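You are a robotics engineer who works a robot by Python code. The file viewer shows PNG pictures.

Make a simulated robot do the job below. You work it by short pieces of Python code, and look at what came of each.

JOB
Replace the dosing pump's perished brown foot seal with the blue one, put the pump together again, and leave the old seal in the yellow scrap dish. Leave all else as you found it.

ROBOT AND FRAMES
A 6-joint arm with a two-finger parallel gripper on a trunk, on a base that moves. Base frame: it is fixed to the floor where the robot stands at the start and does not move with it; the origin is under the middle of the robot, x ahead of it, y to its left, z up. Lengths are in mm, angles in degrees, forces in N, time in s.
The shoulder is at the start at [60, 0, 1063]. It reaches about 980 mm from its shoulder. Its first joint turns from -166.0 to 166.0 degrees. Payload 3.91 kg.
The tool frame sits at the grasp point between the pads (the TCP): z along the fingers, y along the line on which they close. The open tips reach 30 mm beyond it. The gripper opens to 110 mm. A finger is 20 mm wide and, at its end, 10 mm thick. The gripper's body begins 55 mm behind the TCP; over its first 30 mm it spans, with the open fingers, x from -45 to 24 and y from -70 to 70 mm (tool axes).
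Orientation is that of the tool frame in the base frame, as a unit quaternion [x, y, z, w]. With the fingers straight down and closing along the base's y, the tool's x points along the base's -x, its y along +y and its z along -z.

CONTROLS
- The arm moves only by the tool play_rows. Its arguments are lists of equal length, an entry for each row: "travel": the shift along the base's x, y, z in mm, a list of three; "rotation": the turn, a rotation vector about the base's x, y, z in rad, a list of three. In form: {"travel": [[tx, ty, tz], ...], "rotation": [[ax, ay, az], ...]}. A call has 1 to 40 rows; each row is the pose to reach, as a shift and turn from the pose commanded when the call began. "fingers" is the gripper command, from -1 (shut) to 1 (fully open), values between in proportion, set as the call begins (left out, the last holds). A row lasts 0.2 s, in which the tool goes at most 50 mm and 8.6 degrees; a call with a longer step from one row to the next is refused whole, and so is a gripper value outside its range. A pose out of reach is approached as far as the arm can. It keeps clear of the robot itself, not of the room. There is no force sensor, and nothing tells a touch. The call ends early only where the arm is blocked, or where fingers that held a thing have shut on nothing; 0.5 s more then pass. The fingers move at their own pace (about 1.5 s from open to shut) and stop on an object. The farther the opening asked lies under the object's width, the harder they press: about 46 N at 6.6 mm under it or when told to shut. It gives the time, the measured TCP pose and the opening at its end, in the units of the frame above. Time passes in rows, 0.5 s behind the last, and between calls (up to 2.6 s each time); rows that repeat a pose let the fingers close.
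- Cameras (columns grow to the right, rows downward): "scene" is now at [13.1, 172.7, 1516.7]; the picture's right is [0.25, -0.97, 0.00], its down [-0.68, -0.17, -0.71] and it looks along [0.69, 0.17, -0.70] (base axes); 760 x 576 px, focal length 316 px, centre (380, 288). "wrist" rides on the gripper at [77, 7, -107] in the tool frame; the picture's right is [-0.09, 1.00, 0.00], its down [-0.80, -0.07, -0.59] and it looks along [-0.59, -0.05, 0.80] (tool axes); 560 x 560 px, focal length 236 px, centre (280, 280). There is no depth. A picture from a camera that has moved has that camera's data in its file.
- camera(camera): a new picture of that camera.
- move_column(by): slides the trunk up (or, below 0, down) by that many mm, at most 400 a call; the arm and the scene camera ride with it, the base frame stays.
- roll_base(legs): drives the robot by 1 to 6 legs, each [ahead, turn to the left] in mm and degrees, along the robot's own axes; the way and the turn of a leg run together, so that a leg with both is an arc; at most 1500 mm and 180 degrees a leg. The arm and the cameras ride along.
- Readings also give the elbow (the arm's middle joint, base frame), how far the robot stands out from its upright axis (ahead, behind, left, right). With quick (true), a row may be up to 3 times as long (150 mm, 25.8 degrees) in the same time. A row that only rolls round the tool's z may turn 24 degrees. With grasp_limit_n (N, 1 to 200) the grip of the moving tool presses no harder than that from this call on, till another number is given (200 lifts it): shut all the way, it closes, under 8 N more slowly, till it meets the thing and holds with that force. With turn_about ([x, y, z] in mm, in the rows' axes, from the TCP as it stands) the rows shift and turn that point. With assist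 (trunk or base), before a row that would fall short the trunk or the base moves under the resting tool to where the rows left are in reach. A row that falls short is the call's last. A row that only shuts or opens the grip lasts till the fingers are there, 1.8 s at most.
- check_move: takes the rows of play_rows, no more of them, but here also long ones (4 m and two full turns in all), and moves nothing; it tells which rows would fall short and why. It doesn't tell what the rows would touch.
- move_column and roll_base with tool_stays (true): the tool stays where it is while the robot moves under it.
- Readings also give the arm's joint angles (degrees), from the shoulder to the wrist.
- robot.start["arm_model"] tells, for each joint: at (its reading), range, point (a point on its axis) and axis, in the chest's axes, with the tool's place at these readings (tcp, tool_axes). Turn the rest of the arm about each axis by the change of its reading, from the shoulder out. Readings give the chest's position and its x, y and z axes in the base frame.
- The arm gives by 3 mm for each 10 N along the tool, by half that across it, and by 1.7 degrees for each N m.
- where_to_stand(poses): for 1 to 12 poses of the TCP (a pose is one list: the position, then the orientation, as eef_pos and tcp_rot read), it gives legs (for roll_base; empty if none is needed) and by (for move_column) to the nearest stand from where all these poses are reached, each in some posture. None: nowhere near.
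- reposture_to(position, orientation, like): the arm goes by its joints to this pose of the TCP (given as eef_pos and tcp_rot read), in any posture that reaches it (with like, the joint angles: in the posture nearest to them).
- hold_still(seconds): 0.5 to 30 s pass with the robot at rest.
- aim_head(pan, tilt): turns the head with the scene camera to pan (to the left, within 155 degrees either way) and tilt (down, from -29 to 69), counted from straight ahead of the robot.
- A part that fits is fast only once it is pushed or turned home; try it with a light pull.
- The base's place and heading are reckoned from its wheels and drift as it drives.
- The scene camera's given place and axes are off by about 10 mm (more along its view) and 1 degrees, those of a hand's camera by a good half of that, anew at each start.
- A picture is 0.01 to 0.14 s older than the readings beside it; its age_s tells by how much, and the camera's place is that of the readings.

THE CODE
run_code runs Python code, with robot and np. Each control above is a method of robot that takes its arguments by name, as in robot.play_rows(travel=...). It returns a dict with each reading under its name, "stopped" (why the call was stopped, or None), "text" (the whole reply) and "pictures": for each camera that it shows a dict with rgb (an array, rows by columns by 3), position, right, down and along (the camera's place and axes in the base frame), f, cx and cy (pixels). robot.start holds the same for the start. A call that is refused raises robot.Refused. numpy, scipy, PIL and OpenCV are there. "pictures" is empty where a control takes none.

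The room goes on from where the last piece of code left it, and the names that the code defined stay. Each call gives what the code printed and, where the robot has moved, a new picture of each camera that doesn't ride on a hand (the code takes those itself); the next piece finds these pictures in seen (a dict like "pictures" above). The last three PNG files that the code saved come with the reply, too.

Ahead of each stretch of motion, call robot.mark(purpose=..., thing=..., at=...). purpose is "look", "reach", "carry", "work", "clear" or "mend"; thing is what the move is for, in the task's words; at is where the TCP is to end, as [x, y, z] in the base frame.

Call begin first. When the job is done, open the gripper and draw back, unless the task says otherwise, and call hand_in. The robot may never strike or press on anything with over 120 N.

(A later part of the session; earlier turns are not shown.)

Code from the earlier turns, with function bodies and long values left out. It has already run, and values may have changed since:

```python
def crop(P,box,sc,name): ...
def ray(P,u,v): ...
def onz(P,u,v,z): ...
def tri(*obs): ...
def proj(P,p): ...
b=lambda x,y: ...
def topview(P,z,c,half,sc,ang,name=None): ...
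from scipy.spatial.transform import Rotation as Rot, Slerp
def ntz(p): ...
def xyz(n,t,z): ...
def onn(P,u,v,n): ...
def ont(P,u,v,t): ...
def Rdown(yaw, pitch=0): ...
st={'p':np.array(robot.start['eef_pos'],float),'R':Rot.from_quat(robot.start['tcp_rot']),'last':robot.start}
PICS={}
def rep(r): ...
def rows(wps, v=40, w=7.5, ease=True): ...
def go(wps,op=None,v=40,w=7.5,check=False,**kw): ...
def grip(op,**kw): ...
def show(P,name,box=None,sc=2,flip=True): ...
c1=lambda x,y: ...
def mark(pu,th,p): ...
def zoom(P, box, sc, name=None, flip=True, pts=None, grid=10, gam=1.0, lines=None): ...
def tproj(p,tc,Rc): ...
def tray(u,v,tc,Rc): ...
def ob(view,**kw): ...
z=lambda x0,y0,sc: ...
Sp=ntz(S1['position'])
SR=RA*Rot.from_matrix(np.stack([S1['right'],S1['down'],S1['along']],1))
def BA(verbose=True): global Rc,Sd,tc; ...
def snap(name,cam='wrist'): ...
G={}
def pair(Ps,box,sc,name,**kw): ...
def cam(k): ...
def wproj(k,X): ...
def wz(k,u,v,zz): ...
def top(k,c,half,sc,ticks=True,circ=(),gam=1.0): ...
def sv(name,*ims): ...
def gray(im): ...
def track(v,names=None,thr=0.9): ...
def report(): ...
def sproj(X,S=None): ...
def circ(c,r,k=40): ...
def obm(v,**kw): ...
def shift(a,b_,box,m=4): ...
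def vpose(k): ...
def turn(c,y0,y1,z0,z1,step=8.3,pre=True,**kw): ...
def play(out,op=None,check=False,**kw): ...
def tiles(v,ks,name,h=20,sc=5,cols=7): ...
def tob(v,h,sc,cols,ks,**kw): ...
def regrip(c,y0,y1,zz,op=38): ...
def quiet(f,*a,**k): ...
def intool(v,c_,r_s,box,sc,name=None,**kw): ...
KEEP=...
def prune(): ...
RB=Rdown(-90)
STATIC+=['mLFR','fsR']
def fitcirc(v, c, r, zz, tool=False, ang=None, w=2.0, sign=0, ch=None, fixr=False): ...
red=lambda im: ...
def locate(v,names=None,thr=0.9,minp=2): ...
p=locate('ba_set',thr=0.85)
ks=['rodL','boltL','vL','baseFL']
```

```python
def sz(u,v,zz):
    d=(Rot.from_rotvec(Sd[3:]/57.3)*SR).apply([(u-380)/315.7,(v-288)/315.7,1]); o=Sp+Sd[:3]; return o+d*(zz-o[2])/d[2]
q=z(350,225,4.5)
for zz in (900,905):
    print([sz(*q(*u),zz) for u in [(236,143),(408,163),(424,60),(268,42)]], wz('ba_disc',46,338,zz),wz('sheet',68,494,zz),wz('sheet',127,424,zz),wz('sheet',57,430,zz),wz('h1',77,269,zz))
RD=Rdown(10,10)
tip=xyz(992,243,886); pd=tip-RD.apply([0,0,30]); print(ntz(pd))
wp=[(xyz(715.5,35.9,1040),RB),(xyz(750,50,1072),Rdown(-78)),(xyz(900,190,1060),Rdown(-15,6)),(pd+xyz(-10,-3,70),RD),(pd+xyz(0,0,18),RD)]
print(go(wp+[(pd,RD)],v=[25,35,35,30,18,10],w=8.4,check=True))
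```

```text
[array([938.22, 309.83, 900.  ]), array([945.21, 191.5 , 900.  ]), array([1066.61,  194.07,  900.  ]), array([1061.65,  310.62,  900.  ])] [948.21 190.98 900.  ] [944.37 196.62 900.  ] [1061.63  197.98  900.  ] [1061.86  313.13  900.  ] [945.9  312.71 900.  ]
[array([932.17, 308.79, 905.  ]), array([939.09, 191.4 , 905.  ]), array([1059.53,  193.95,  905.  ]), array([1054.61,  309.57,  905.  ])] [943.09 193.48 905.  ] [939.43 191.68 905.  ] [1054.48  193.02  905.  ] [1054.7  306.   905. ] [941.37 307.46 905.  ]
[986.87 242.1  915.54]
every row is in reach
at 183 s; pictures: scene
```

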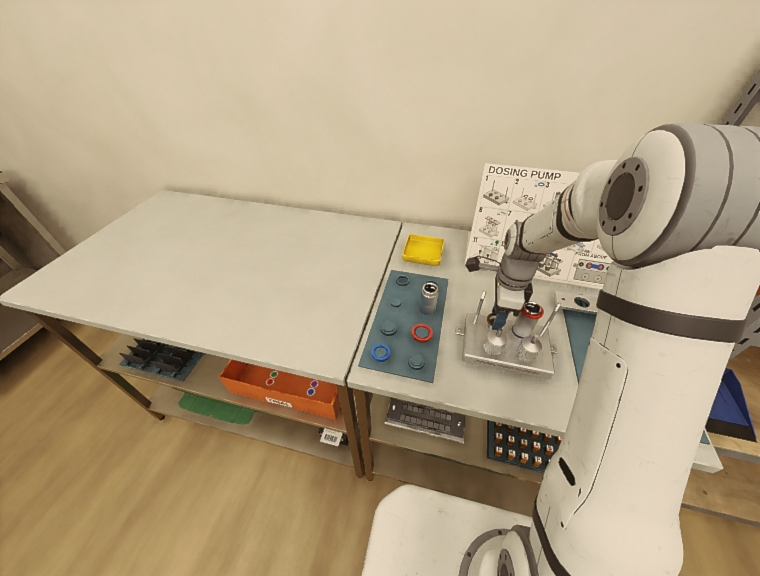

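```python
RD=Rdown(0,10); pd=xyz(992,249,888.5)-RD.apply([0,0,30])
wp=[(xyz(715.5,35.9,1035),RB),(xyz(750,50,1072),Rdown(-80)),(xyz(895,195,1058),Rdown(-22,6)),(pd+xyz(-14,-3,70),RD),(pd+xyz(0,0,14),RD),(pd,RD)]
vv=[25,35,35,30,22,5]
ck=go(wp,v=vv,w=8.4,check=True); print(ck)
if 'every row' in ck:
    mark('carry','brown foot seal to the yellow scrap dish',pd)
    go(wp,v=vv,w=8.4); P=snap('dish'); show(P,'a.png'); print(st['last']['chest position'],shift('bs_up','dish',(250,274,284,338)))
```

```text
every row is in reach
t 188.0 ntz [988.18 249.2  917.6 ] cmd [986.79 249.   918.04] rot err [-0.05  0.11  0.21] w 43.2 stop None J [-18.2, 73.2, 0.0, 26.0, -3.3, 71.5, 19.7]
dish eef-cmd [ 1.39  0.2  -0.44] cam-cmd [ 1.23  1.04 -0.08] rot [0.06 0.16 0.25]
[154.0, 71.6, 1062.7] (0.125, 0.125, 0.48)
at 188 s; pictures: scene, a.png
```

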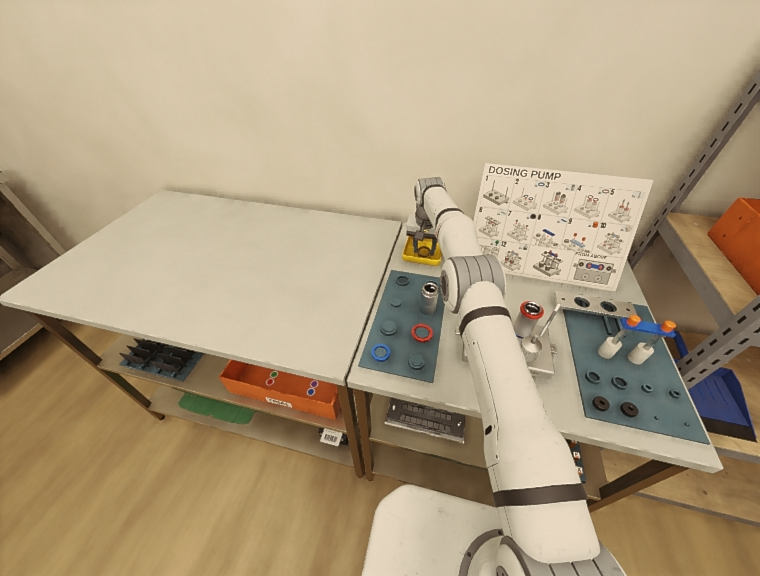

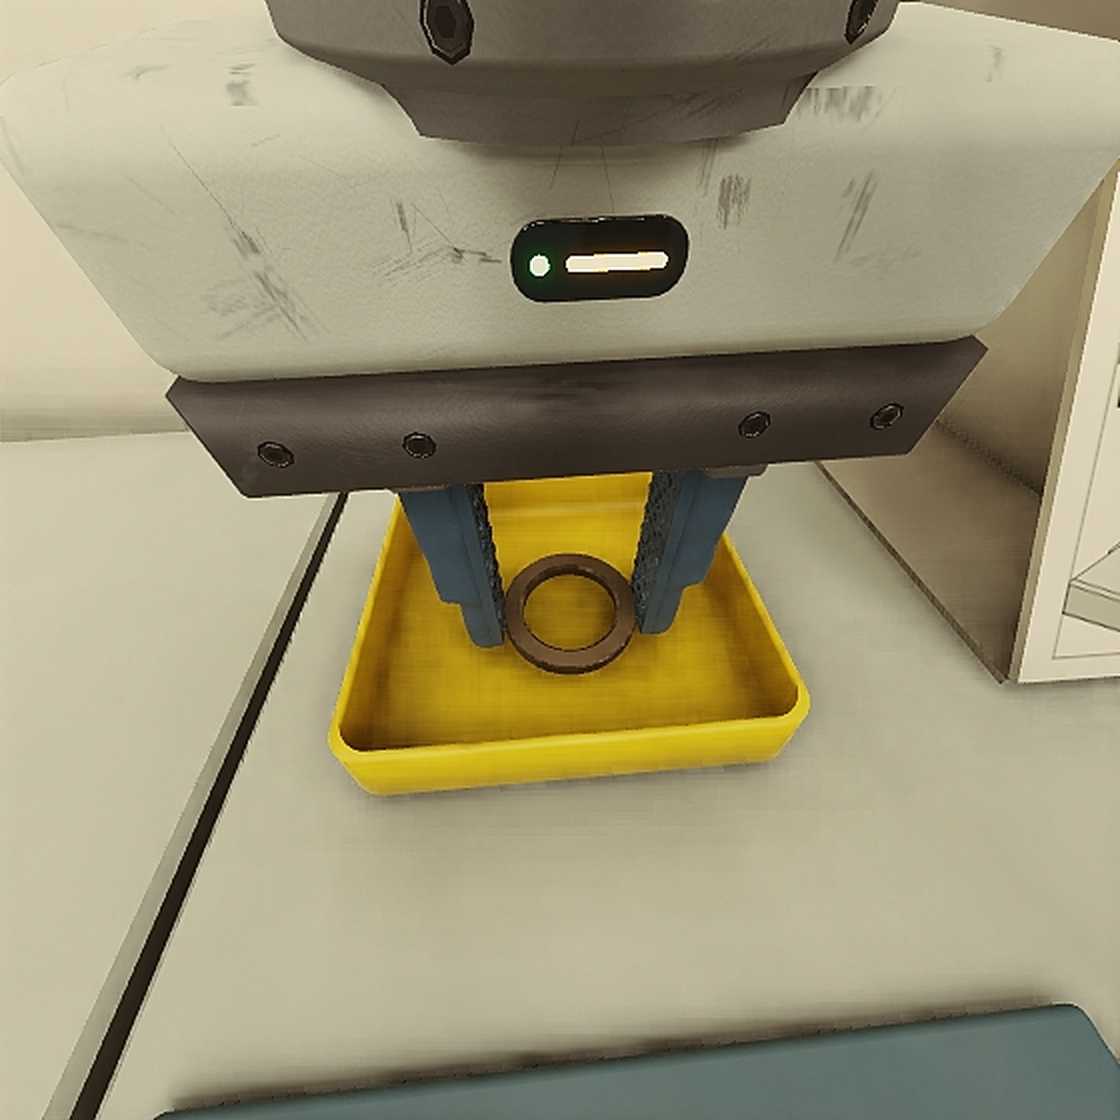

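```python
prune(); quiet(BA,False)
blu=lambda im:im[...,2]-im[...,0]
fb=fitcirc('red_ts',(582.5,288.5),22,898.7,ang=range(90,271,3),ch=blu,sign=-1); print(fb,fitcirc('nL_pre',(582.5,288.5),22,898.7,ang=range(60,241,3),ch=blu,sign=-1))
mark('clear','brown foot seal',pd+xyz(-14,0,60))
grip(60); snap('dish_rel')
mark('reach','blue foot seal',xyz(fb[0],fb[1],924))
go([(pd+xyz(-14,0,60),RD),(xyz(860,285,1030),Rdown(-28,4)),(xyz(640,290,1015),Rdown(-78)),(xyz(fb[0]+4,fb[1],975),RB),(xyz(fb[0],fb[1],942),RB)],v=[22,40,40,32,16],w=8.4)
P=snap('bl_pre'); locate('bl_pre',thr=0.85); show(P,'a.png'); print(fitcirc('bl_pre',fb,22,898.7,ang=range(180,361,3),ch=blu,sign=-1),cam('bl_pre')[0])
show(PICS['dish_rel'],'b.png',(150,220,420,410),4)
```

```text
[582.48 288.1   22.05   0.02] [582.14 288.4   22.06   0.24]
t 188.7 ntz [988.91 248.41 918.7 ] cmd [986.79 249.   918.04] rot err [-0.05  0.11  0.21] w 60.3 stop None J [-18.2, 73.4, 0.0, 25.6, -3.3, 71.8, 19.7]
dish_rel eef-cmd [ 2.12 -0.59  0.66] cam-cmd [0.95 0.52 1.  ] rot [0.08 0.17 0.23]
t 193.3 ntz [584.02 289.7  941.8 ] cmd [582.48 288.1  942.  ] rot err [ 0.23 -0.28  0.02] w 60.3 stop None J [-38.4, 24.0, 0.0, 117.5, -0.2, 38.3, 129.4]
bl_pre eef-cmd [ 1.54  1.6  -0.2 ] cam-cmd [-0.72  0.66  0.59] rot [ 0.13 -0.4   0.01]
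bl_pre too few []
[581.97 287.93  21.99   0.09] [582.52 288.64 942.17]
at 193 s; pictures: scene, a.png, b.png
```

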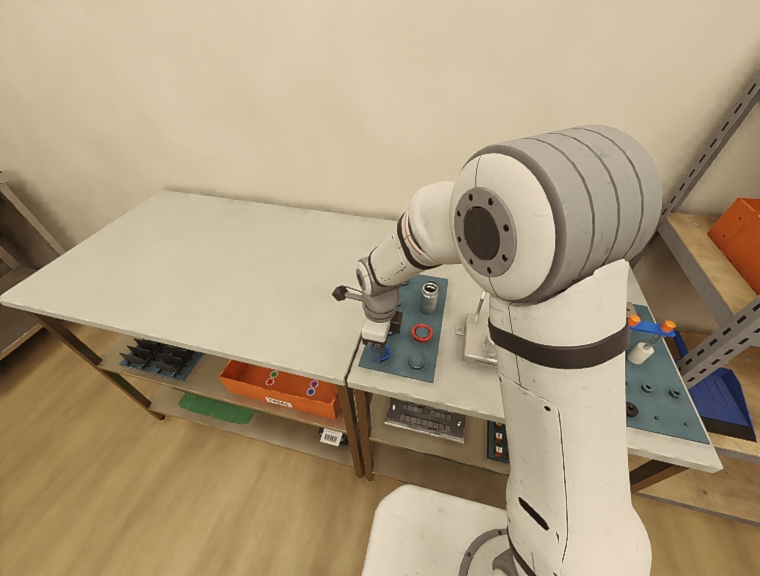

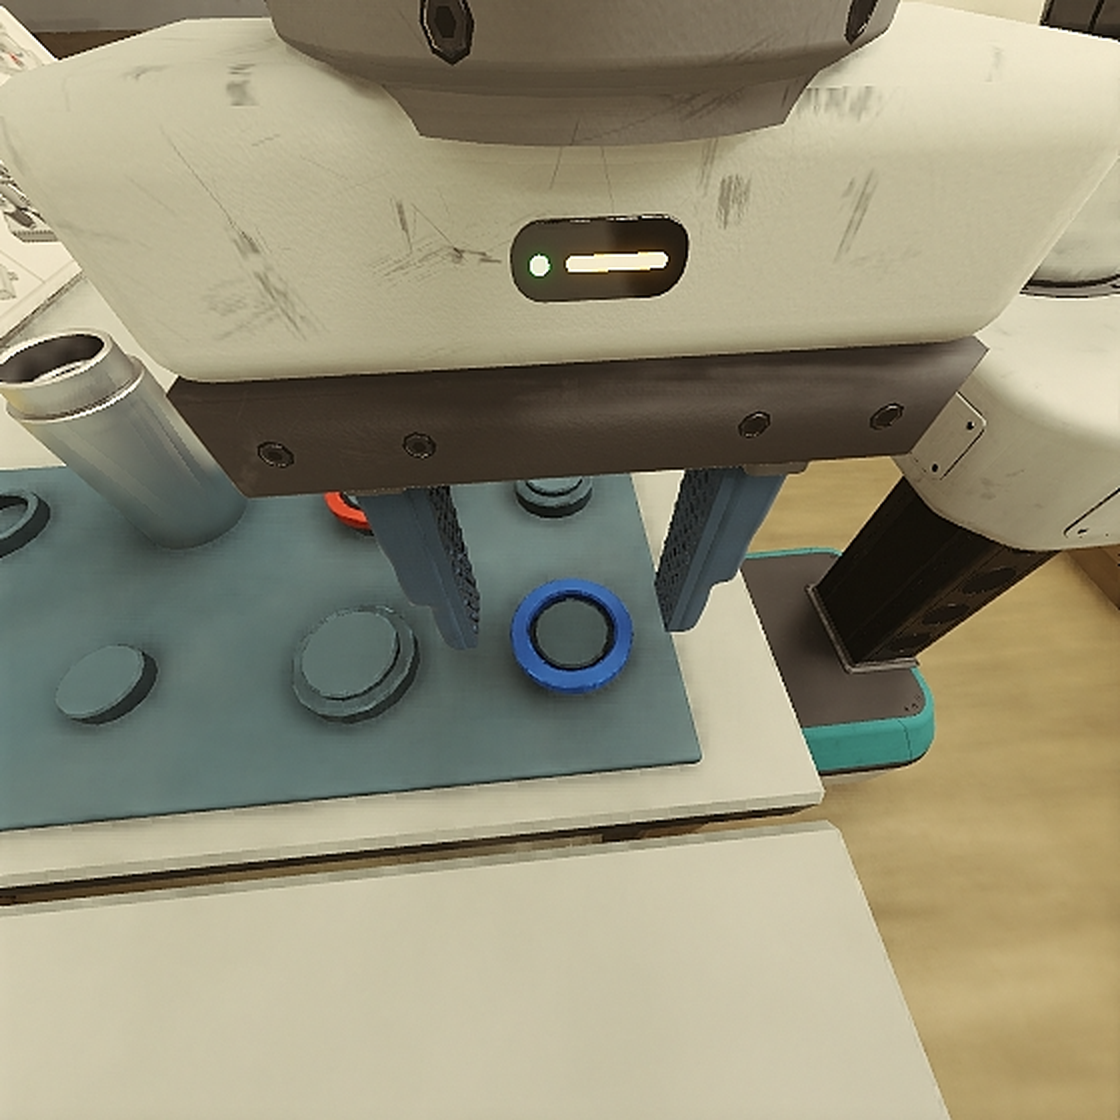

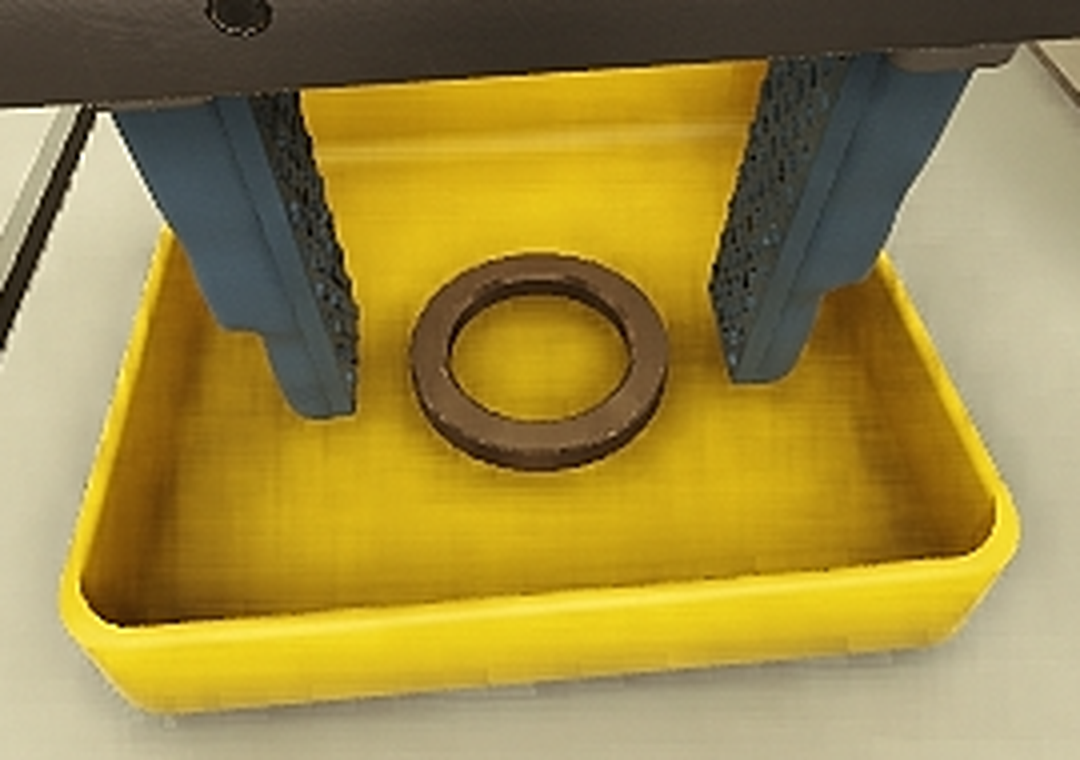

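```python
G['blue']=np.array([582.0,287.5,923.8])
go([(xyz(*G['blue']),RB)],v=7,op=54)
grip(0,grasp_limit_n=15); snap('bl_grip')
if 39<st['last']['width']<46:
    mark('carry','blue foot seal',xyz(716,35.9,940))
    go([(xyz(582,287.5,936),RB),(xyz(590,270,1010),RB),(xyz(660,130,1070),RB),(xyz(710,44,1068),RB),(xyz(715.6,36,1035),RB),(xyz(715.6,36,962),RB)],v=[6,30,38,32,20,22])
    P=snap('bl_up'); locate('bl_up',thr=0.8)
    print('blue in tool',fitcirc('bl_grip',(0,0),22,25.2,True,range(110,251,3),ch=blu,sign=-1),fitcirc('bl_grip',(0,0),15.5,25.2,True,range(-70,71,3),ch=blu,sign=1))
    print('brown in tool',fitcirc('dish',(0,0),22,25.2,True,range(110,251,3),ch=blu,sign=-1),fitcirc('dish',(0,0),15.5,25.2,True,range(-70,71,3),ch=blu,sign=1))
    pair(['bs_up','bl_up'],(230,255,340,365),7,'a.png',gam=0.8)
```

```text
t 194.3 ntz [583.53 287.72 924.1 ] cmd [582.  287.5 923.8] rot err [ 0.23 -0.28  0.02] w 54.5 stop None J [-38.4, 25.9, 0.0, 118.2, -0.2, 35.6, 129.5]
t 195.9 ntz [584.07 287.46 924.2 ] cmd [582.  287.5 923.8] rot err [ 0.07 -0.32  0.02] w 43.2 stop None J [-38.4, 25.9, 0.0, 118.2, -0.2, 35.7, 129.4]
bl_grip eef-cmd [ 2.07 -0.04  0.4 ] cam-cmd [-0.12  1.72 -0.96] rot [ 0.11 -0.25  0.05]
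t 200.6 ntz [715.8   36.61 959.9 ] cmd [715.6  36.  962. ] rot err [ 0.04 -0.16  0.02] w 43.2 stop None J [-3.5, 25.4, 0.0, 111.0, 0.0, 43.4, 94.3]
bl_up eef-cmd [ 0.2   0.61 -2.1 ] cam-cmd [-1.65  0.28 -1.01] rot [ 0.14 -0.29  0.01]
bl_up ['baseFL', 'vL', 'boltL'] true [716.04  36.31 961.42] true-cmd [ 0.44  0.31 -0.58] rot [ 0.13 -0.31 -0.  ]
blue in tool [-1.67  0.06 22.    0.11] [-0.79 -0.11 15.56  0.12]
brown in tool [ 0.3   0.15 21.99  0.08] [ 0.67  0.32 15.08  0.09]
at 201 s; pictures: scene, a.png
```

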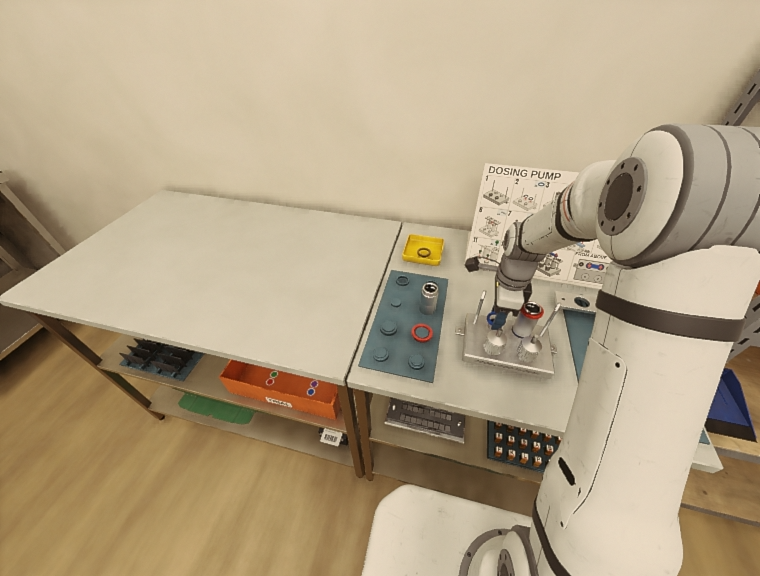

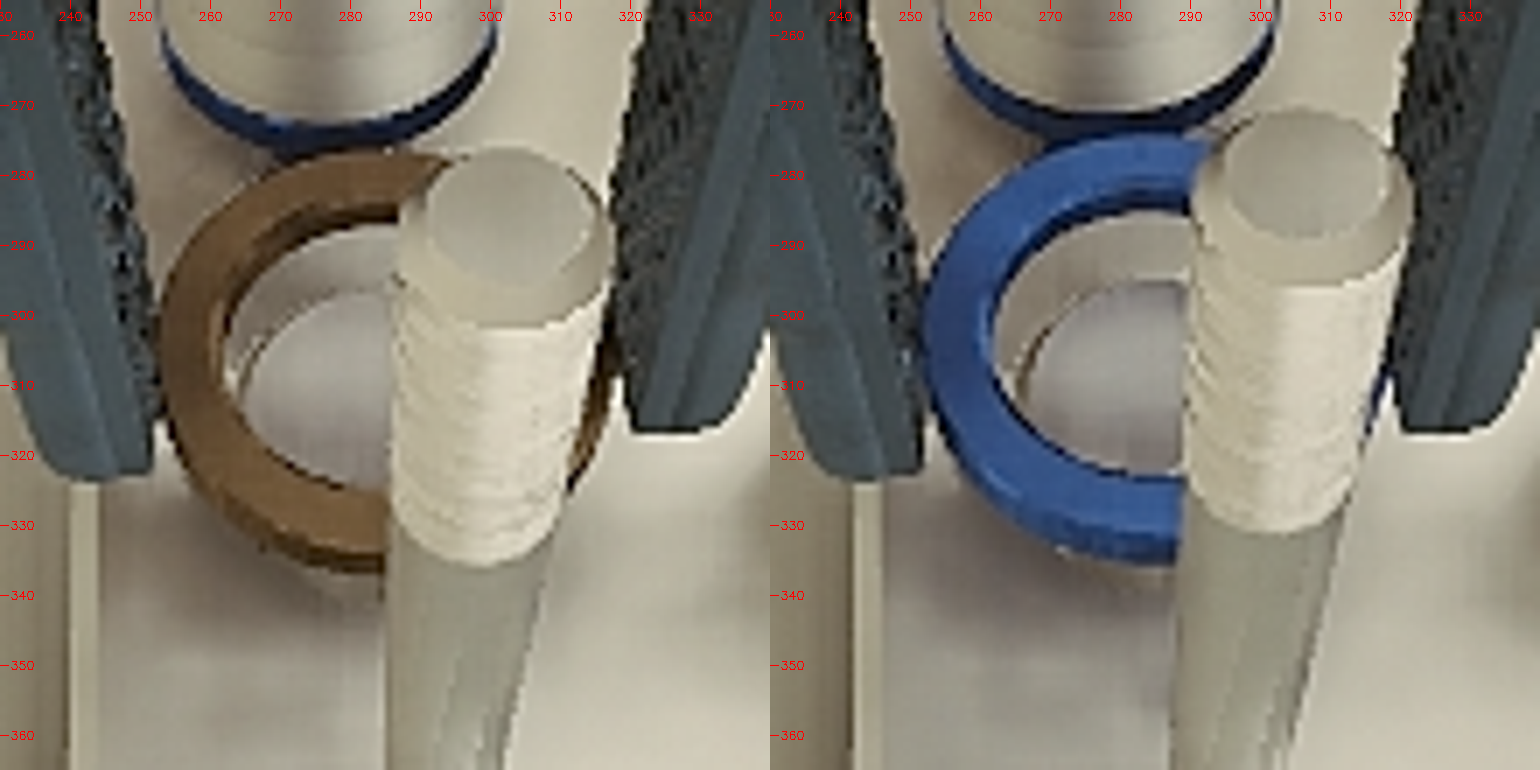

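```python
go([(xyz(715.6,36.5,957),RB),(xyz(715.6,36.5,949),RB)],v=[3,2.7]); snap('bl_in'); p=locate('bl_in',thr=0.8,minp=1)
s1=shift('bl_up','bl_in',(256,322,286,338)); s2=shift('bl_up','bl_in',(258,272,286,284)); print(s1,s2)
if abs(s1[1])<1 and p[2]<951:
    go([(xyz(715.6,36.5,939),RB)],v=2.5); snap('bl_set'); p=locate('bl_set',thr=0.8,minp=1)
    pair(['bl_in','bl_set','bs_grip'],(230,245,340,355),4.8,'a.png',gam=0.8)
else: pair(['bl_up','bl_in'],(230,255,340,365),7,'a.png',gam=0.8)
```

```text
t 202.2 ntz [715.78  37.73 947.8 ] cmd [715.6  36.5 949. ] rot err [ 0.07 -0.32  0.02] w 43.2 stop None J [-3.5, 26.5, 0.0, 111.6, 0.0, 41.6, 94.3]
bl_in eef-cmd [ 0.18  1.23 -1.2 ] cam-cmd [-1.48 -0.74 -0.3 ] rot [ 0.05 -0.38 -0.02]
bl_in ['baseFL', 'boltL'] true [715.52  36.61 949.11] true-cmd [-0.08  0.11  0.11] rot [ 0.06 -0.37 -0.01]
(0.0, 0.25, 0.53) (-4.0, -4.0, 0.51)
t 203.2 ntz [716.38  36.67 939.2 ] cmd [715.6  36.5 939. ] rot err [ 0.07 -0.32  0.02] w 43.2 stop None J [-3.5, 27.4, 0.0, 111.7, 0.0, 40.6, 94.3]
bl_set eef-cmd [0.78 0.17 0.2 ] cam-cmd [-0.42 -0.58  1.87] rot [ 0.01 -0.31  0.04]
bl_set ['baseFL', 'boltL'] true [715.85  36.41 940.65] true-cmd [ 0.25 -0.09  1.65] rot [ 0.01 -0.3   0.03]
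at 203 s; pictures: scene, a.png
```

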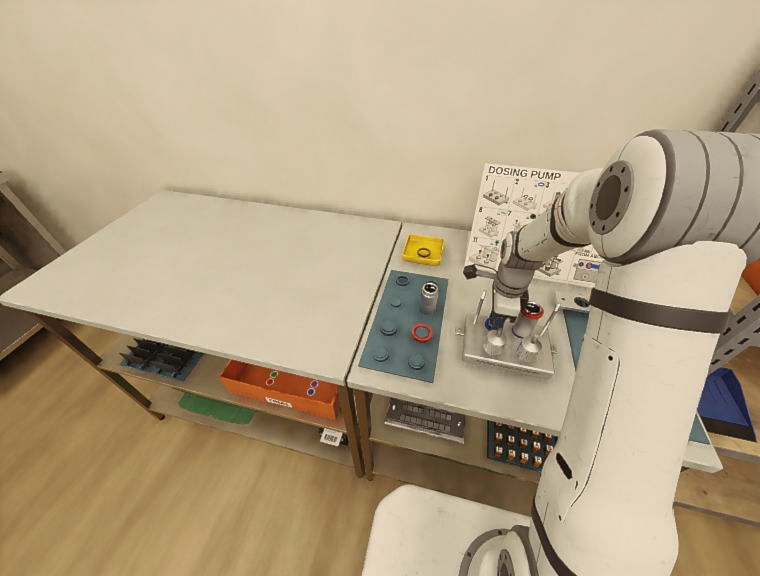

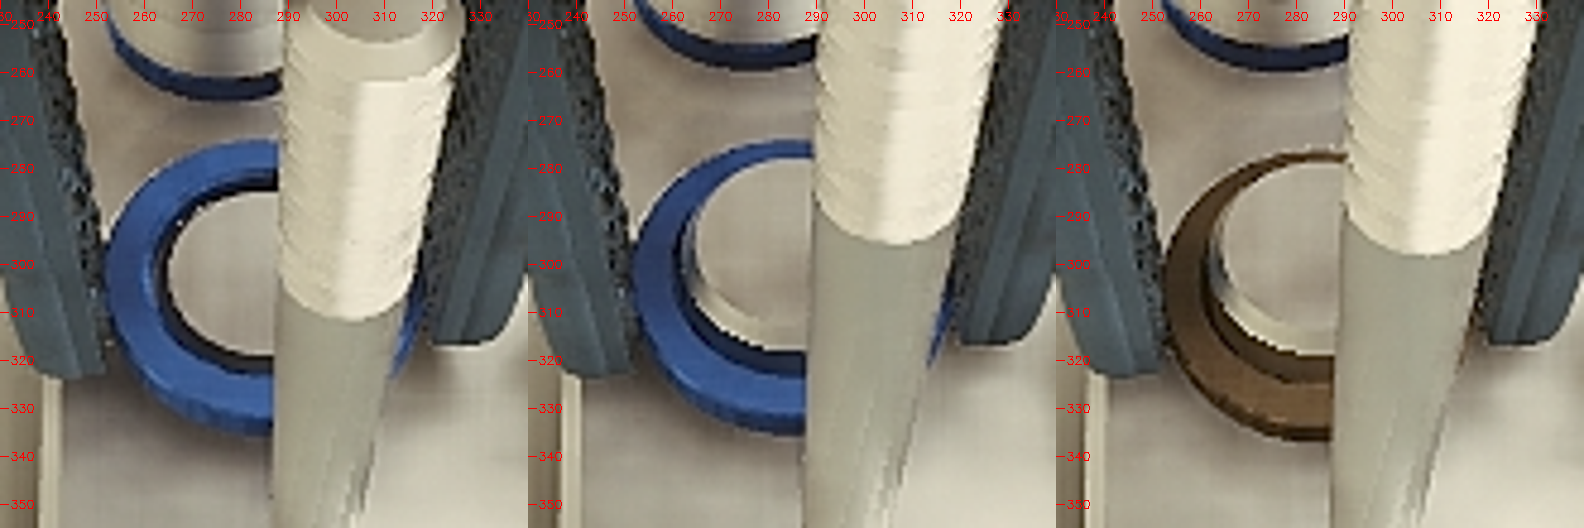

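```python
mark('clear','blue foot seal',xyz(715.8,36,1035))
play([(xyz(715.6,36.5,940.6),RB)],op=56); snap('bl_rel')
mark('reach','left barrel',xyz(753,203.2,957.3))
go([(xyz(715.8,36.2,1035),RB),(xyz(720,50,1066),RB),(xyz(745,170,1060),RB),(xyz(753,203.2,1006),RB)],v=[25,22,35,25]); snap('ba2_pre'); locate('ba2_pre',thr=0.85)
f=fitcirc('ba2_pre',(753,203.3),15.6,964.3,sign=1); print(f)
if np.linalg.norm(f[:2]-[753,203.3])<3:
    go([(xyz(f[0],f[1]-0.3,957.3),RB)],v=15)
    grip(0,grasp_limit_n=35); snap('ba2_grip'); locate('ba2_grip',thr=0.85); print(shift('ba_set','ba2_grip',(256,244,316,300)))
    pair(['bl_rel','ba_set','ba2_grip'],(230,235,340,370),4.8,'a.png',gam=0.8)
```

```text
t 204.0 ntz [717.15  36.19 940.3 ] cmd [715.6  36.5 940.6] rot err [ 0.04 -0.16  0.02] w 56.1 stop None J [-3.6, 27.4, 0.0, 111.8, 0.0, 40.6, 94.4]
bl_rel eef-cmd [ 1.55 -0.31 -0.3 ] cam-cmd [-1.3   1.21  0.  ] rot [ 0.07 -0.22  0.05]
t 207.5 ntz [ 755.15  203.61 1005.5 ] cmd [ 753.   203.2 1006. ] rot err [ 0.04 -0.16  0.02] w 56.2 stop None J [-20.4, 30.7, 0.0, 93.5, -0.1, 55.6, 111.3]
ba2_pre eef-cmd [ 2.15  0.41 -0.5 ] cam-cmd [ 1.55  1.11 -0.53] rot [ 0.02 -0.18 -0.08]
ba2_pre ['ringLR', 'discL', 'tsL', 'mLFR', 'fsR'] true [ 754.24  203.59 1004.78] true-cmd [ 1.24  0.39 -1.22] rot [ 0.01 -0.17 -0.04]
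[753.01 203.21  15.66   0.11]
t 208.7 ntz [752.8  202.62 957.7 ] cmd [753.01 202.91 957.3 ] rot err [ 0.04 -0.16  0.02] w 56.2 stop None J [-20.3, 34.1, 0.0, 96.4, -0.1, 49.4, 111.2]
t 209.6 ntz [753.24 202.85 957.7 ] cmd [753.01 202.91 957.3 ] rot err [-0.1   0.06  0.02] w 42.9 stop None J [-20.3, 34.2, 0.0, 96.2, 0.0, 49.6, 111.1]
ba2_grip eef-cmd [ 0.23 -0.05  0.4 ] cam-cmd [-0.2  -1.37 -0.61] rot [ 0.09 -0.02  0.03]
ba2_grip ['ringLR', 'discL', 'tsL', 'mLFR', 'fsR'] true [752.56 201.93 956.41] true-cmd [-0.44 -0.97 -0.89] rot [ 0.1  -0.03  0.02]
(0.125, -0.125, 0.96)
at 210 s; pictures: scene, a.png
```

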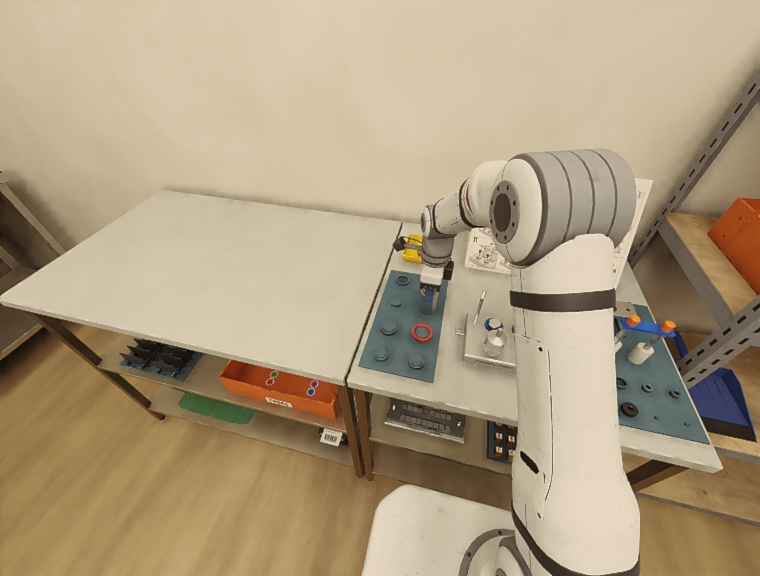

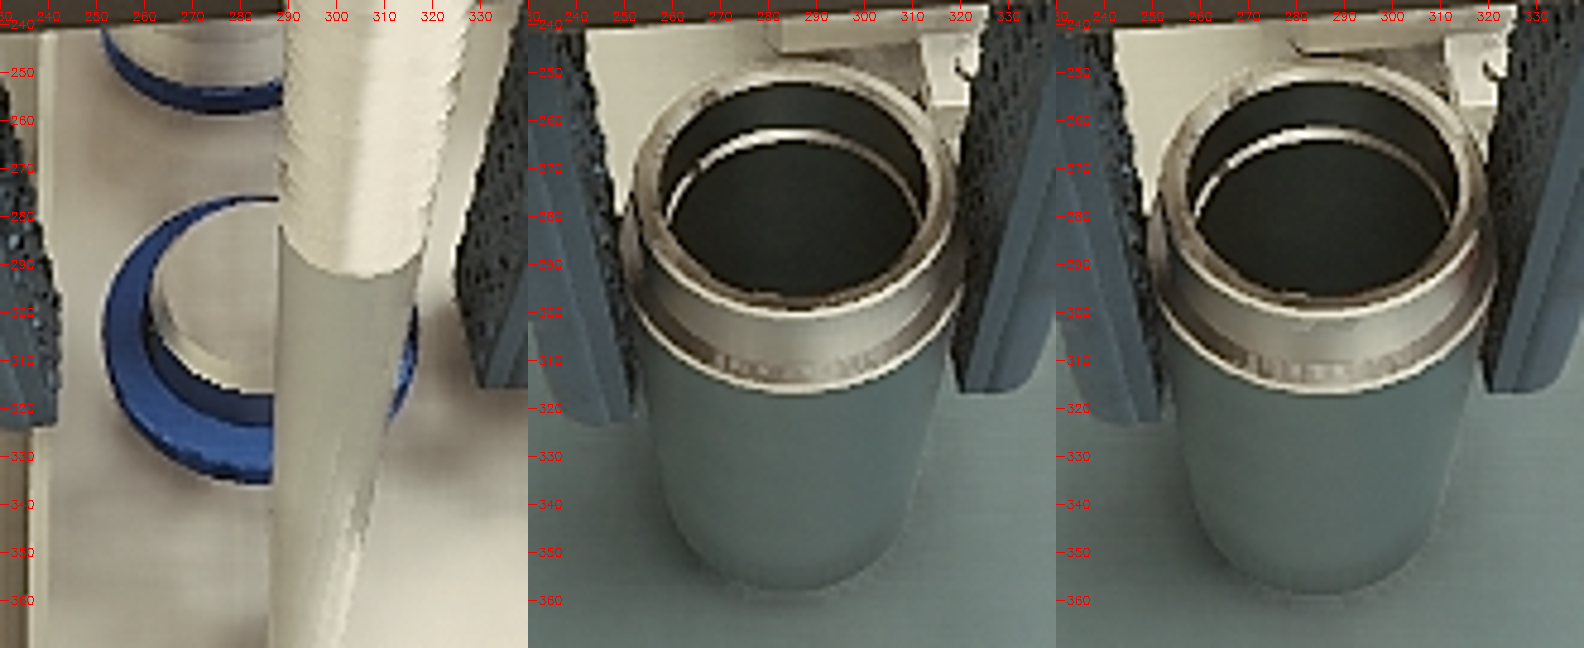

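```python
mark('carry','left barrel',xyz(716,35.5,988))
go([(xyz(753,203,972),RB),(xyz(753,202,995),RB),(xyz(768,165,1012),RB),(xyz(780,80,1020),RB),(xyz(772,42,1020),RB),(xyz(720,35.5,1016),RB),(xyz(716,35.4,1002),RB)],v=[5,20,32,30,25,22,6])
snap('ba2_up'); locate('ba2_up',thr=0.8); pair(['ba_up','ba2_up'],(230,240,340,380),7,'a.png',gam=0.8)
print(shift('ba_up','ba2_up',(256,250,316,300)),shift('ba_set','ba2_grip',(262,345,306,362)))
```

```text
t 213.7 ntz [ 717.81   35.   1001.8 ] cmd [ 716.    35.4 1002. ] rot err [-0.06 -0.1   0.02] w 42.9 stop None J [-3.4, 21.8, 0.0, 108.9, 0.0, 49.1, 94.2]
ba2_up eef-cmd [ 1.81 -0.4  -0.2 ] cam-cmd [-1.22  0.17 -0.33] rot [ 0.03 -0.08 -0.06]
ba2_up ['baseFL', 'vL'] true [ 716.13   35.11 1001.87] true-cmd [ 0.13 -0.29 -0.13] rot [ 0.03 -0.08 -0.06]
(0.25, 0.25, 0.95) (0.125, 0.75, 0.97)
at 214 s; pictures: scene, a.png
```

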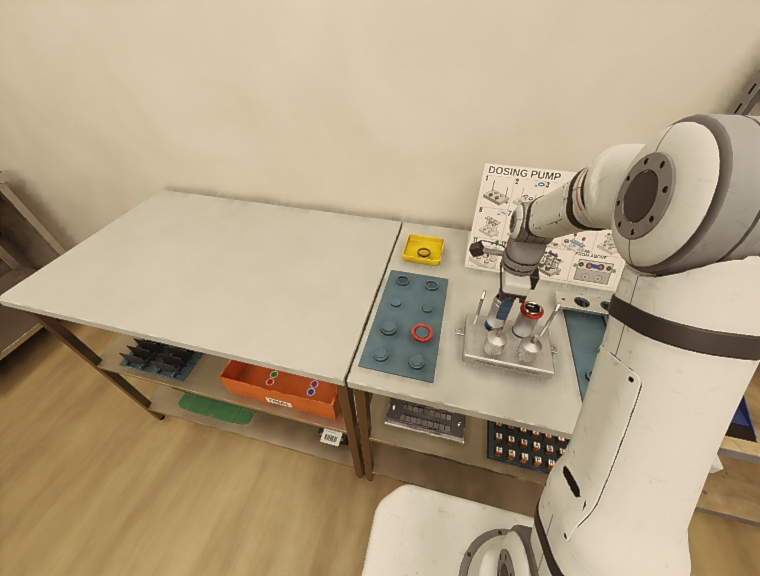

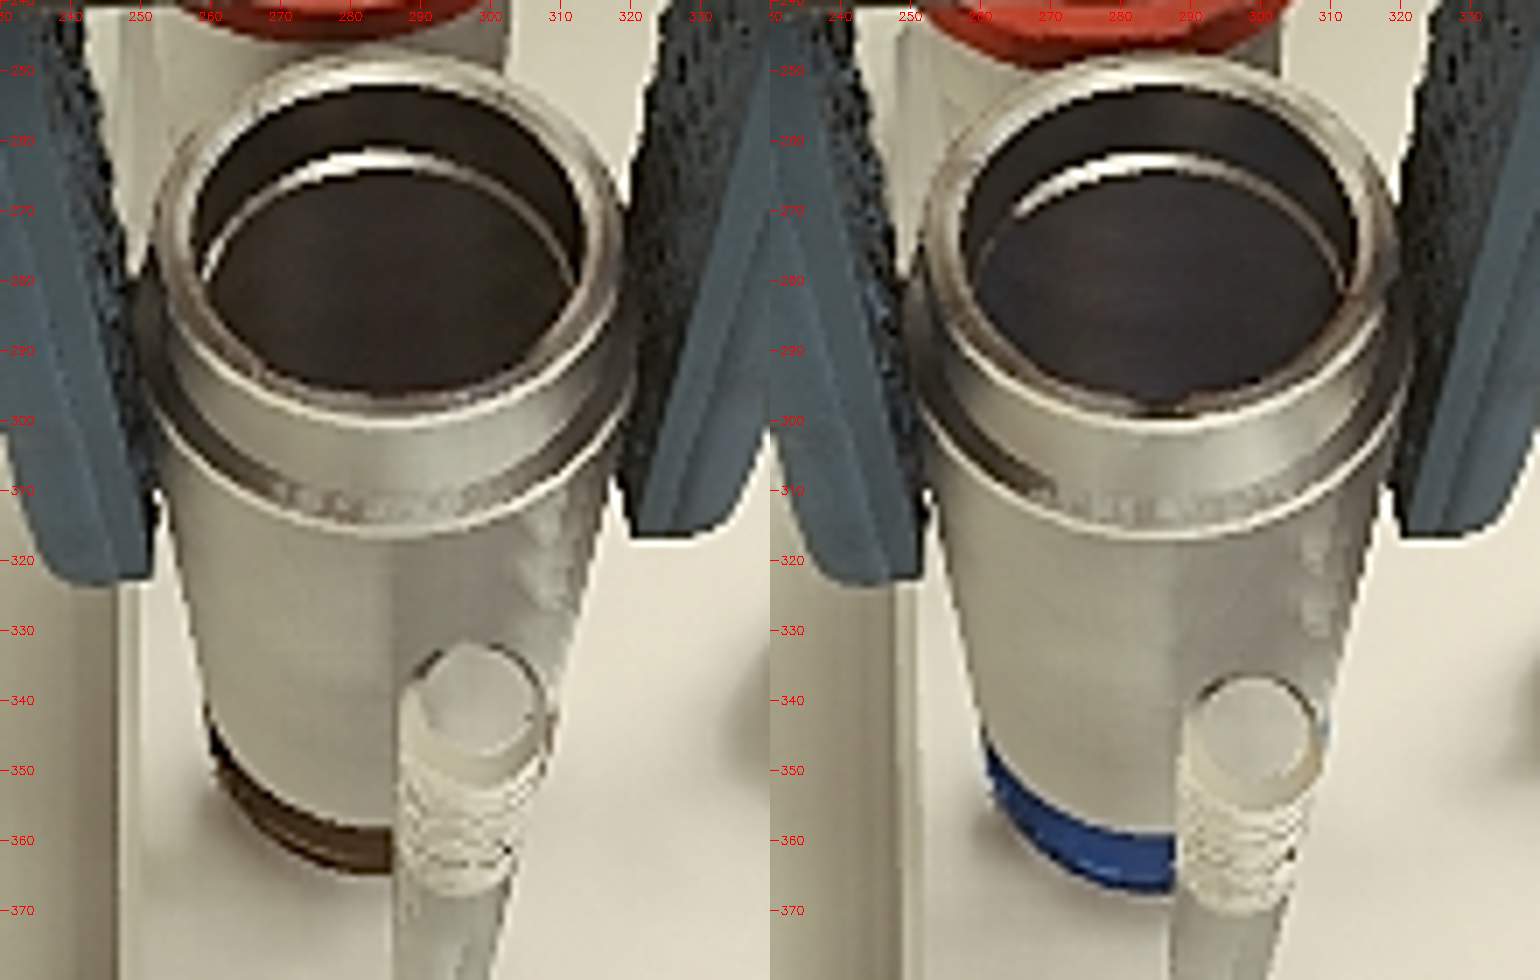

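```python
go([(xyz(716,35.3,986),RB)],v=2.3); snap('ba2_set'); p=locate('ba2_set',thr=0.8); print(shift('ba2_up','ba2_set',(256,250,316,300)))
pair(['ba_grip','ba2_set'],(230,240,340,380),7,'a.png',gam=0.8)
```

```text
t 215.3 ntz [717.97  35.81 987.5 ] cmd [716.   35.3 986. ] rot err [-0.06 -0.1   0.02] w 42.9 stop None J [-3.4, 23.1, 0.0, 109.7, 0.0, 47.1, 94.2]
ba2_set eef-cmd [1.97 0.51 1.5 ] cam-cmd [-0.75 -0.26  0.9 ] rot [ 0.08 -0.11 -0.03]
ba2_set ['baseFL', 'vL', 'boltL'] true [716.14  35.04 987.12] true-cmd [ 0.14 -0.26  1.12] rot [ 0.07 -0.13 -0.03]
(0.0, 0.0, 0.97)
at 215 s; pictures: scene, a.png
```

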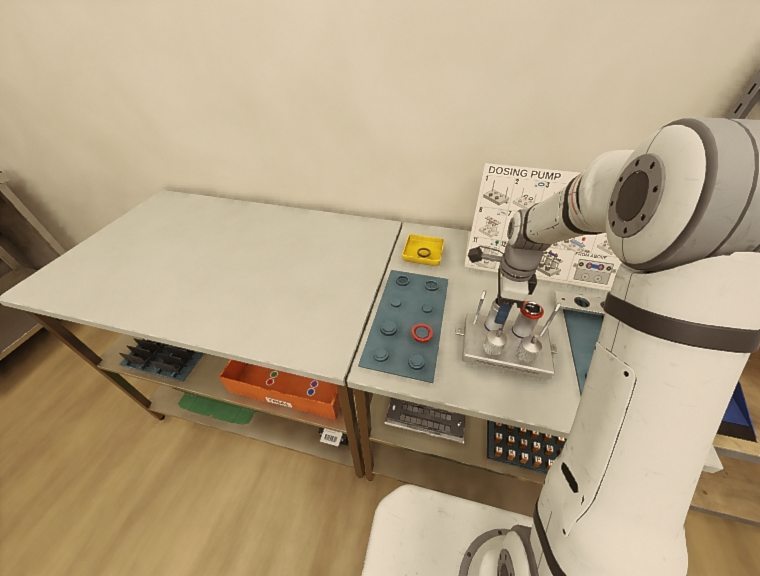

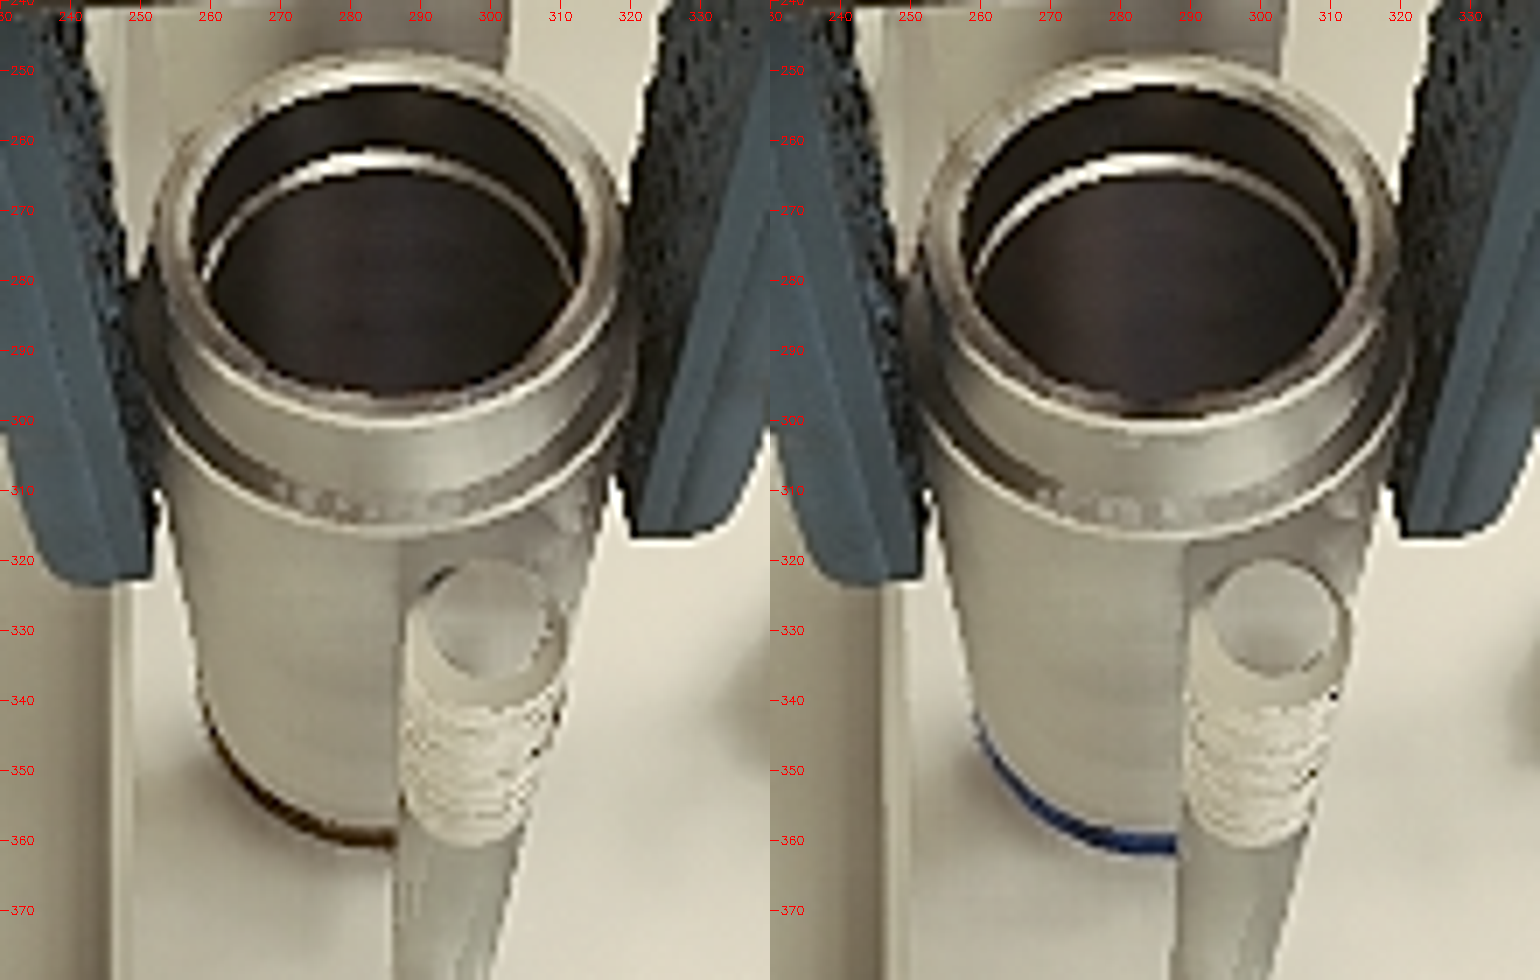

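```python
mark('clear','left barrel',xyz(716,35.5,1035))
play([(xyz(716,35.3,986.8),RB)],op=62); snap('ba2_rel')
mark('reach','red top seal',xyz(663.3,203,921))
go([(xyz(716,35.5,1035),RB),(xyz(712,48,1066),RB),(xyz(675,165,1060),RB),(xyz(663.3,203,990),RB),(xyz(663.3,203,940),RB)],v=[20,22,35,35,20])
snap('red2_pre'); p=locate('red2_pre',thr=0.85)
f=fitcirc('red2_pre',(663.3,203),24.9,898.8,ang=range(190,351,3),ch=red,sign=-1); f2=fitcirc('red2_pre',(663.3,203),19,898.8,ang=range(10,171,3),ch=red,sign=1); print(f,f2)
tg=np.r_[(f[:2]+f2[:2])/2-0.5*(p-ntz(st['p']))[:2]-[0,0.3],921]; print(tg)
if np.linalg.norm(tg[:2]-[663.3,203])<3:
    go([(xyz(*tg),RB)],v=8)
    grip(0,grasp_limit_n=15); snap('red2_grip'); locate('red2_grip',thr=0.85)
    print('red in tool',fitcirc('red2_grip',(0,0),25,22.2,True,range(110,251,3),ch=red,sign=-1),fitcirc('red2_grip',(0,0),19,22.2,True,range(-70,71,3),ch=red,sign=1))
    pair(['ba2_rel','red_set','red2_grip'],(230,235,340,370),4.8,'a.png',gam=0.8)
```

```text
t 216.1 ntz [716.46  34.97 985.6 ] cmd [716.   35.3 986.8] rot err [-0.1   0.06  0.02] w 61.9 stop None J [-3.4, 23.3, 0.0, 109.7, 0.0, 47.0, 94.1]
ba2_rel eef-cmd [ 0.46 -0.33 -1.2 ] cam-cmd [-0.74  0.63 -2.53] rot [ 0.03 -0.04  0.06]
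t 219.9 ntz [663.96 204.46 940.8 ] cmd [663.3 203.  940. ] rot err [-0.1   0.06  0.02] w 61.9 stop None J [-24.4, 26.6, 0.0, 113.1, 0.0, 40.3, 115.2]
red2_pre eef-cmd [0.66 1.46 0.8 ] cam-cmd [-0.04  0.64  0.44] rot [-0.02 -0.03  0.05]
red2_pre ['discL', 'tsL', 'mLFR', 'fsR'] true [663.27 204.01 940.14] true-cmd [-0.03  1.01  0.14] rot [-0.01 -0.04  0.01]
[662.57 203.46  24.94   0.1 ] [662.39 203.77  18.98   0.06]
[662.5  202.82 921.  ]
t 220.8 ntz [663.84 201.86 921.  ] cmd [662.5  202.82 921.  ] rot err [-0.1   0.06  0.02] w 61.9 stop None J [-24.3, 28.6, 0.0, 113.9, 0.0, 37.5, 115.1]
t 222.3 ntz [663.75 201.91 921.  ] cmd [662.5  202.82 921.  ] rot err [-0.1   0.06  0.02] w 49.5 stop None J [-24.3, 28.6, 0.0, 113.8, 0.0, 37.5, 115.1]
red2_grip eef-cmd [ 1.25 -0.91  0.  ] cam-cmd [-0.54 -0.08 -0.32] rot [ 0.02 -0.09  0.09]
red2_grip ['discL', 'tsL', 'mLFR', 'fsR'] true [662.79 202.87 920.66] true-cmd [ 0.3   0.05 -0.34] rot [ 0.03 -0.11  0.04]
red in tool [ 0.03  0.07 24.92  0.1 ] [ 0.52 -0.05 19.27  0.1 ]
at 222 s; pictures: scene, a.png
```

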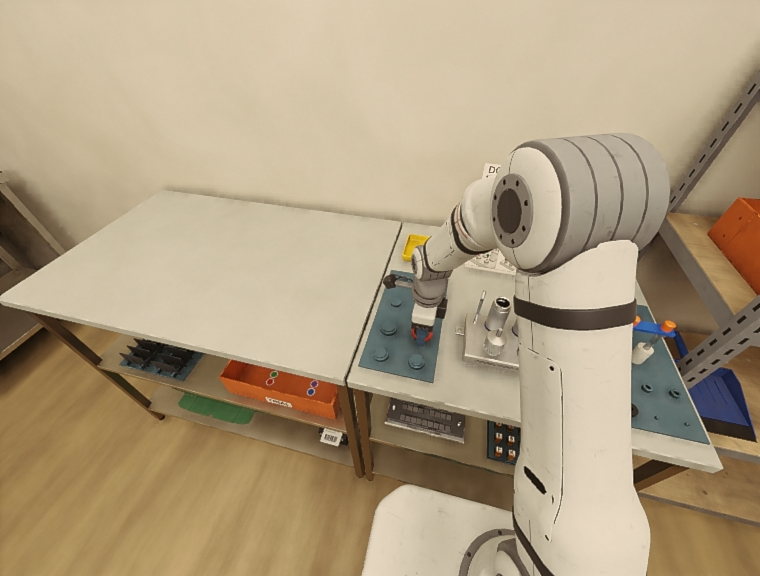

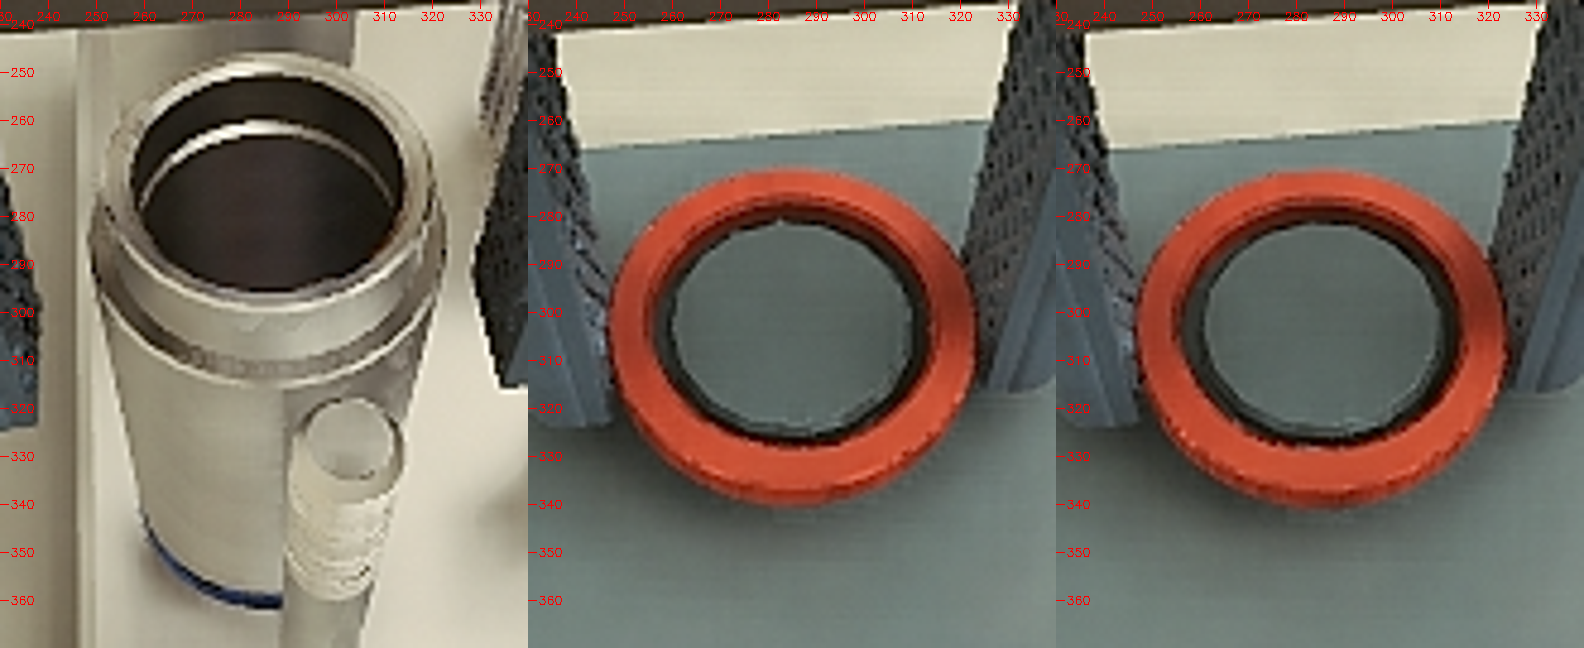

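```python
locate('ba2_rel',thr=0.8); fbar=fitcirc('ba2_rel',(716,35.8),15.6,995,sign=1); print(fbar,fitcirc('ba_open',(716,35.8),15.6,995,sign=1))
mark('carry','red top seal',xyz(fbar[0],fbar[1],1013))
tg2=np.array([fbar[0]-0.1,fbar[1]-0.4,1026])
go([(xyz(tg[0],tg[1],932),RB),(xyz(663,201,995),RB),(xyz(675,165,1060),RB),(xyz(712,46,1066),RB),(xyz(tg2[0],tg2[1],1040),RB),(xyz(*tg2),RB)],v=[5.5,28,35,33,18,6])
snap('red2_up'); p=locate('red2_up',thr=0.8)
print(fitcirc('red2_up',(716,35.8),15.6,995,sign=1,ang=range(170,371,4),fixr=True),fitcirc('red_up',(716,35.8),15.6,995,sign=1,ang=range(170,371,4),fixr=True),cam('red_up')[0])
pair(['red_up','red2_up'],(230,255,340,365),7,'a.png',gam=0.8)
```

```text
ba2_rel ['baseFL', 'vL', 'boltL'] true [716.49  35.14 985.79] true-cmd [ 0.49 -0.16 -1.01] rot [ 0.02 -0.06  0.04]
[716.52  36.18  15.55   0.17] [716.27  35.61  15.64   0.14]
t 226.2 ntz [ 716.35   36.13 1025.9 ] cmd [ 716.42   35.78 1026.  ] rot err [-0.1   0.06  0.02] w 49.4 stop None J [-3.5, 20.0, 0.0, 107.5, 0.0, 52.6, 94.2]
red2_up eef-cmd [-0.07  0.35 -0.1 ] cam-cmd [-2.08  1.02  0.15] rot [ 0.05 -0.04 -0.02]
red2_up ['baseFL', 'vL', 'boltL', 'mLFR'] true [ 715.94   35.7  1026.24] true-cmd [-0.48 -0.08  0.24] rot [ 0.06 -0.02  0.  ]
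[716.67  35.87  15.6    0.1 ] [716.05  35.85  15.6    0.1 ] [ 716.13   35.73 1028.94]
at 226 s; pictures: scene, a.png
```

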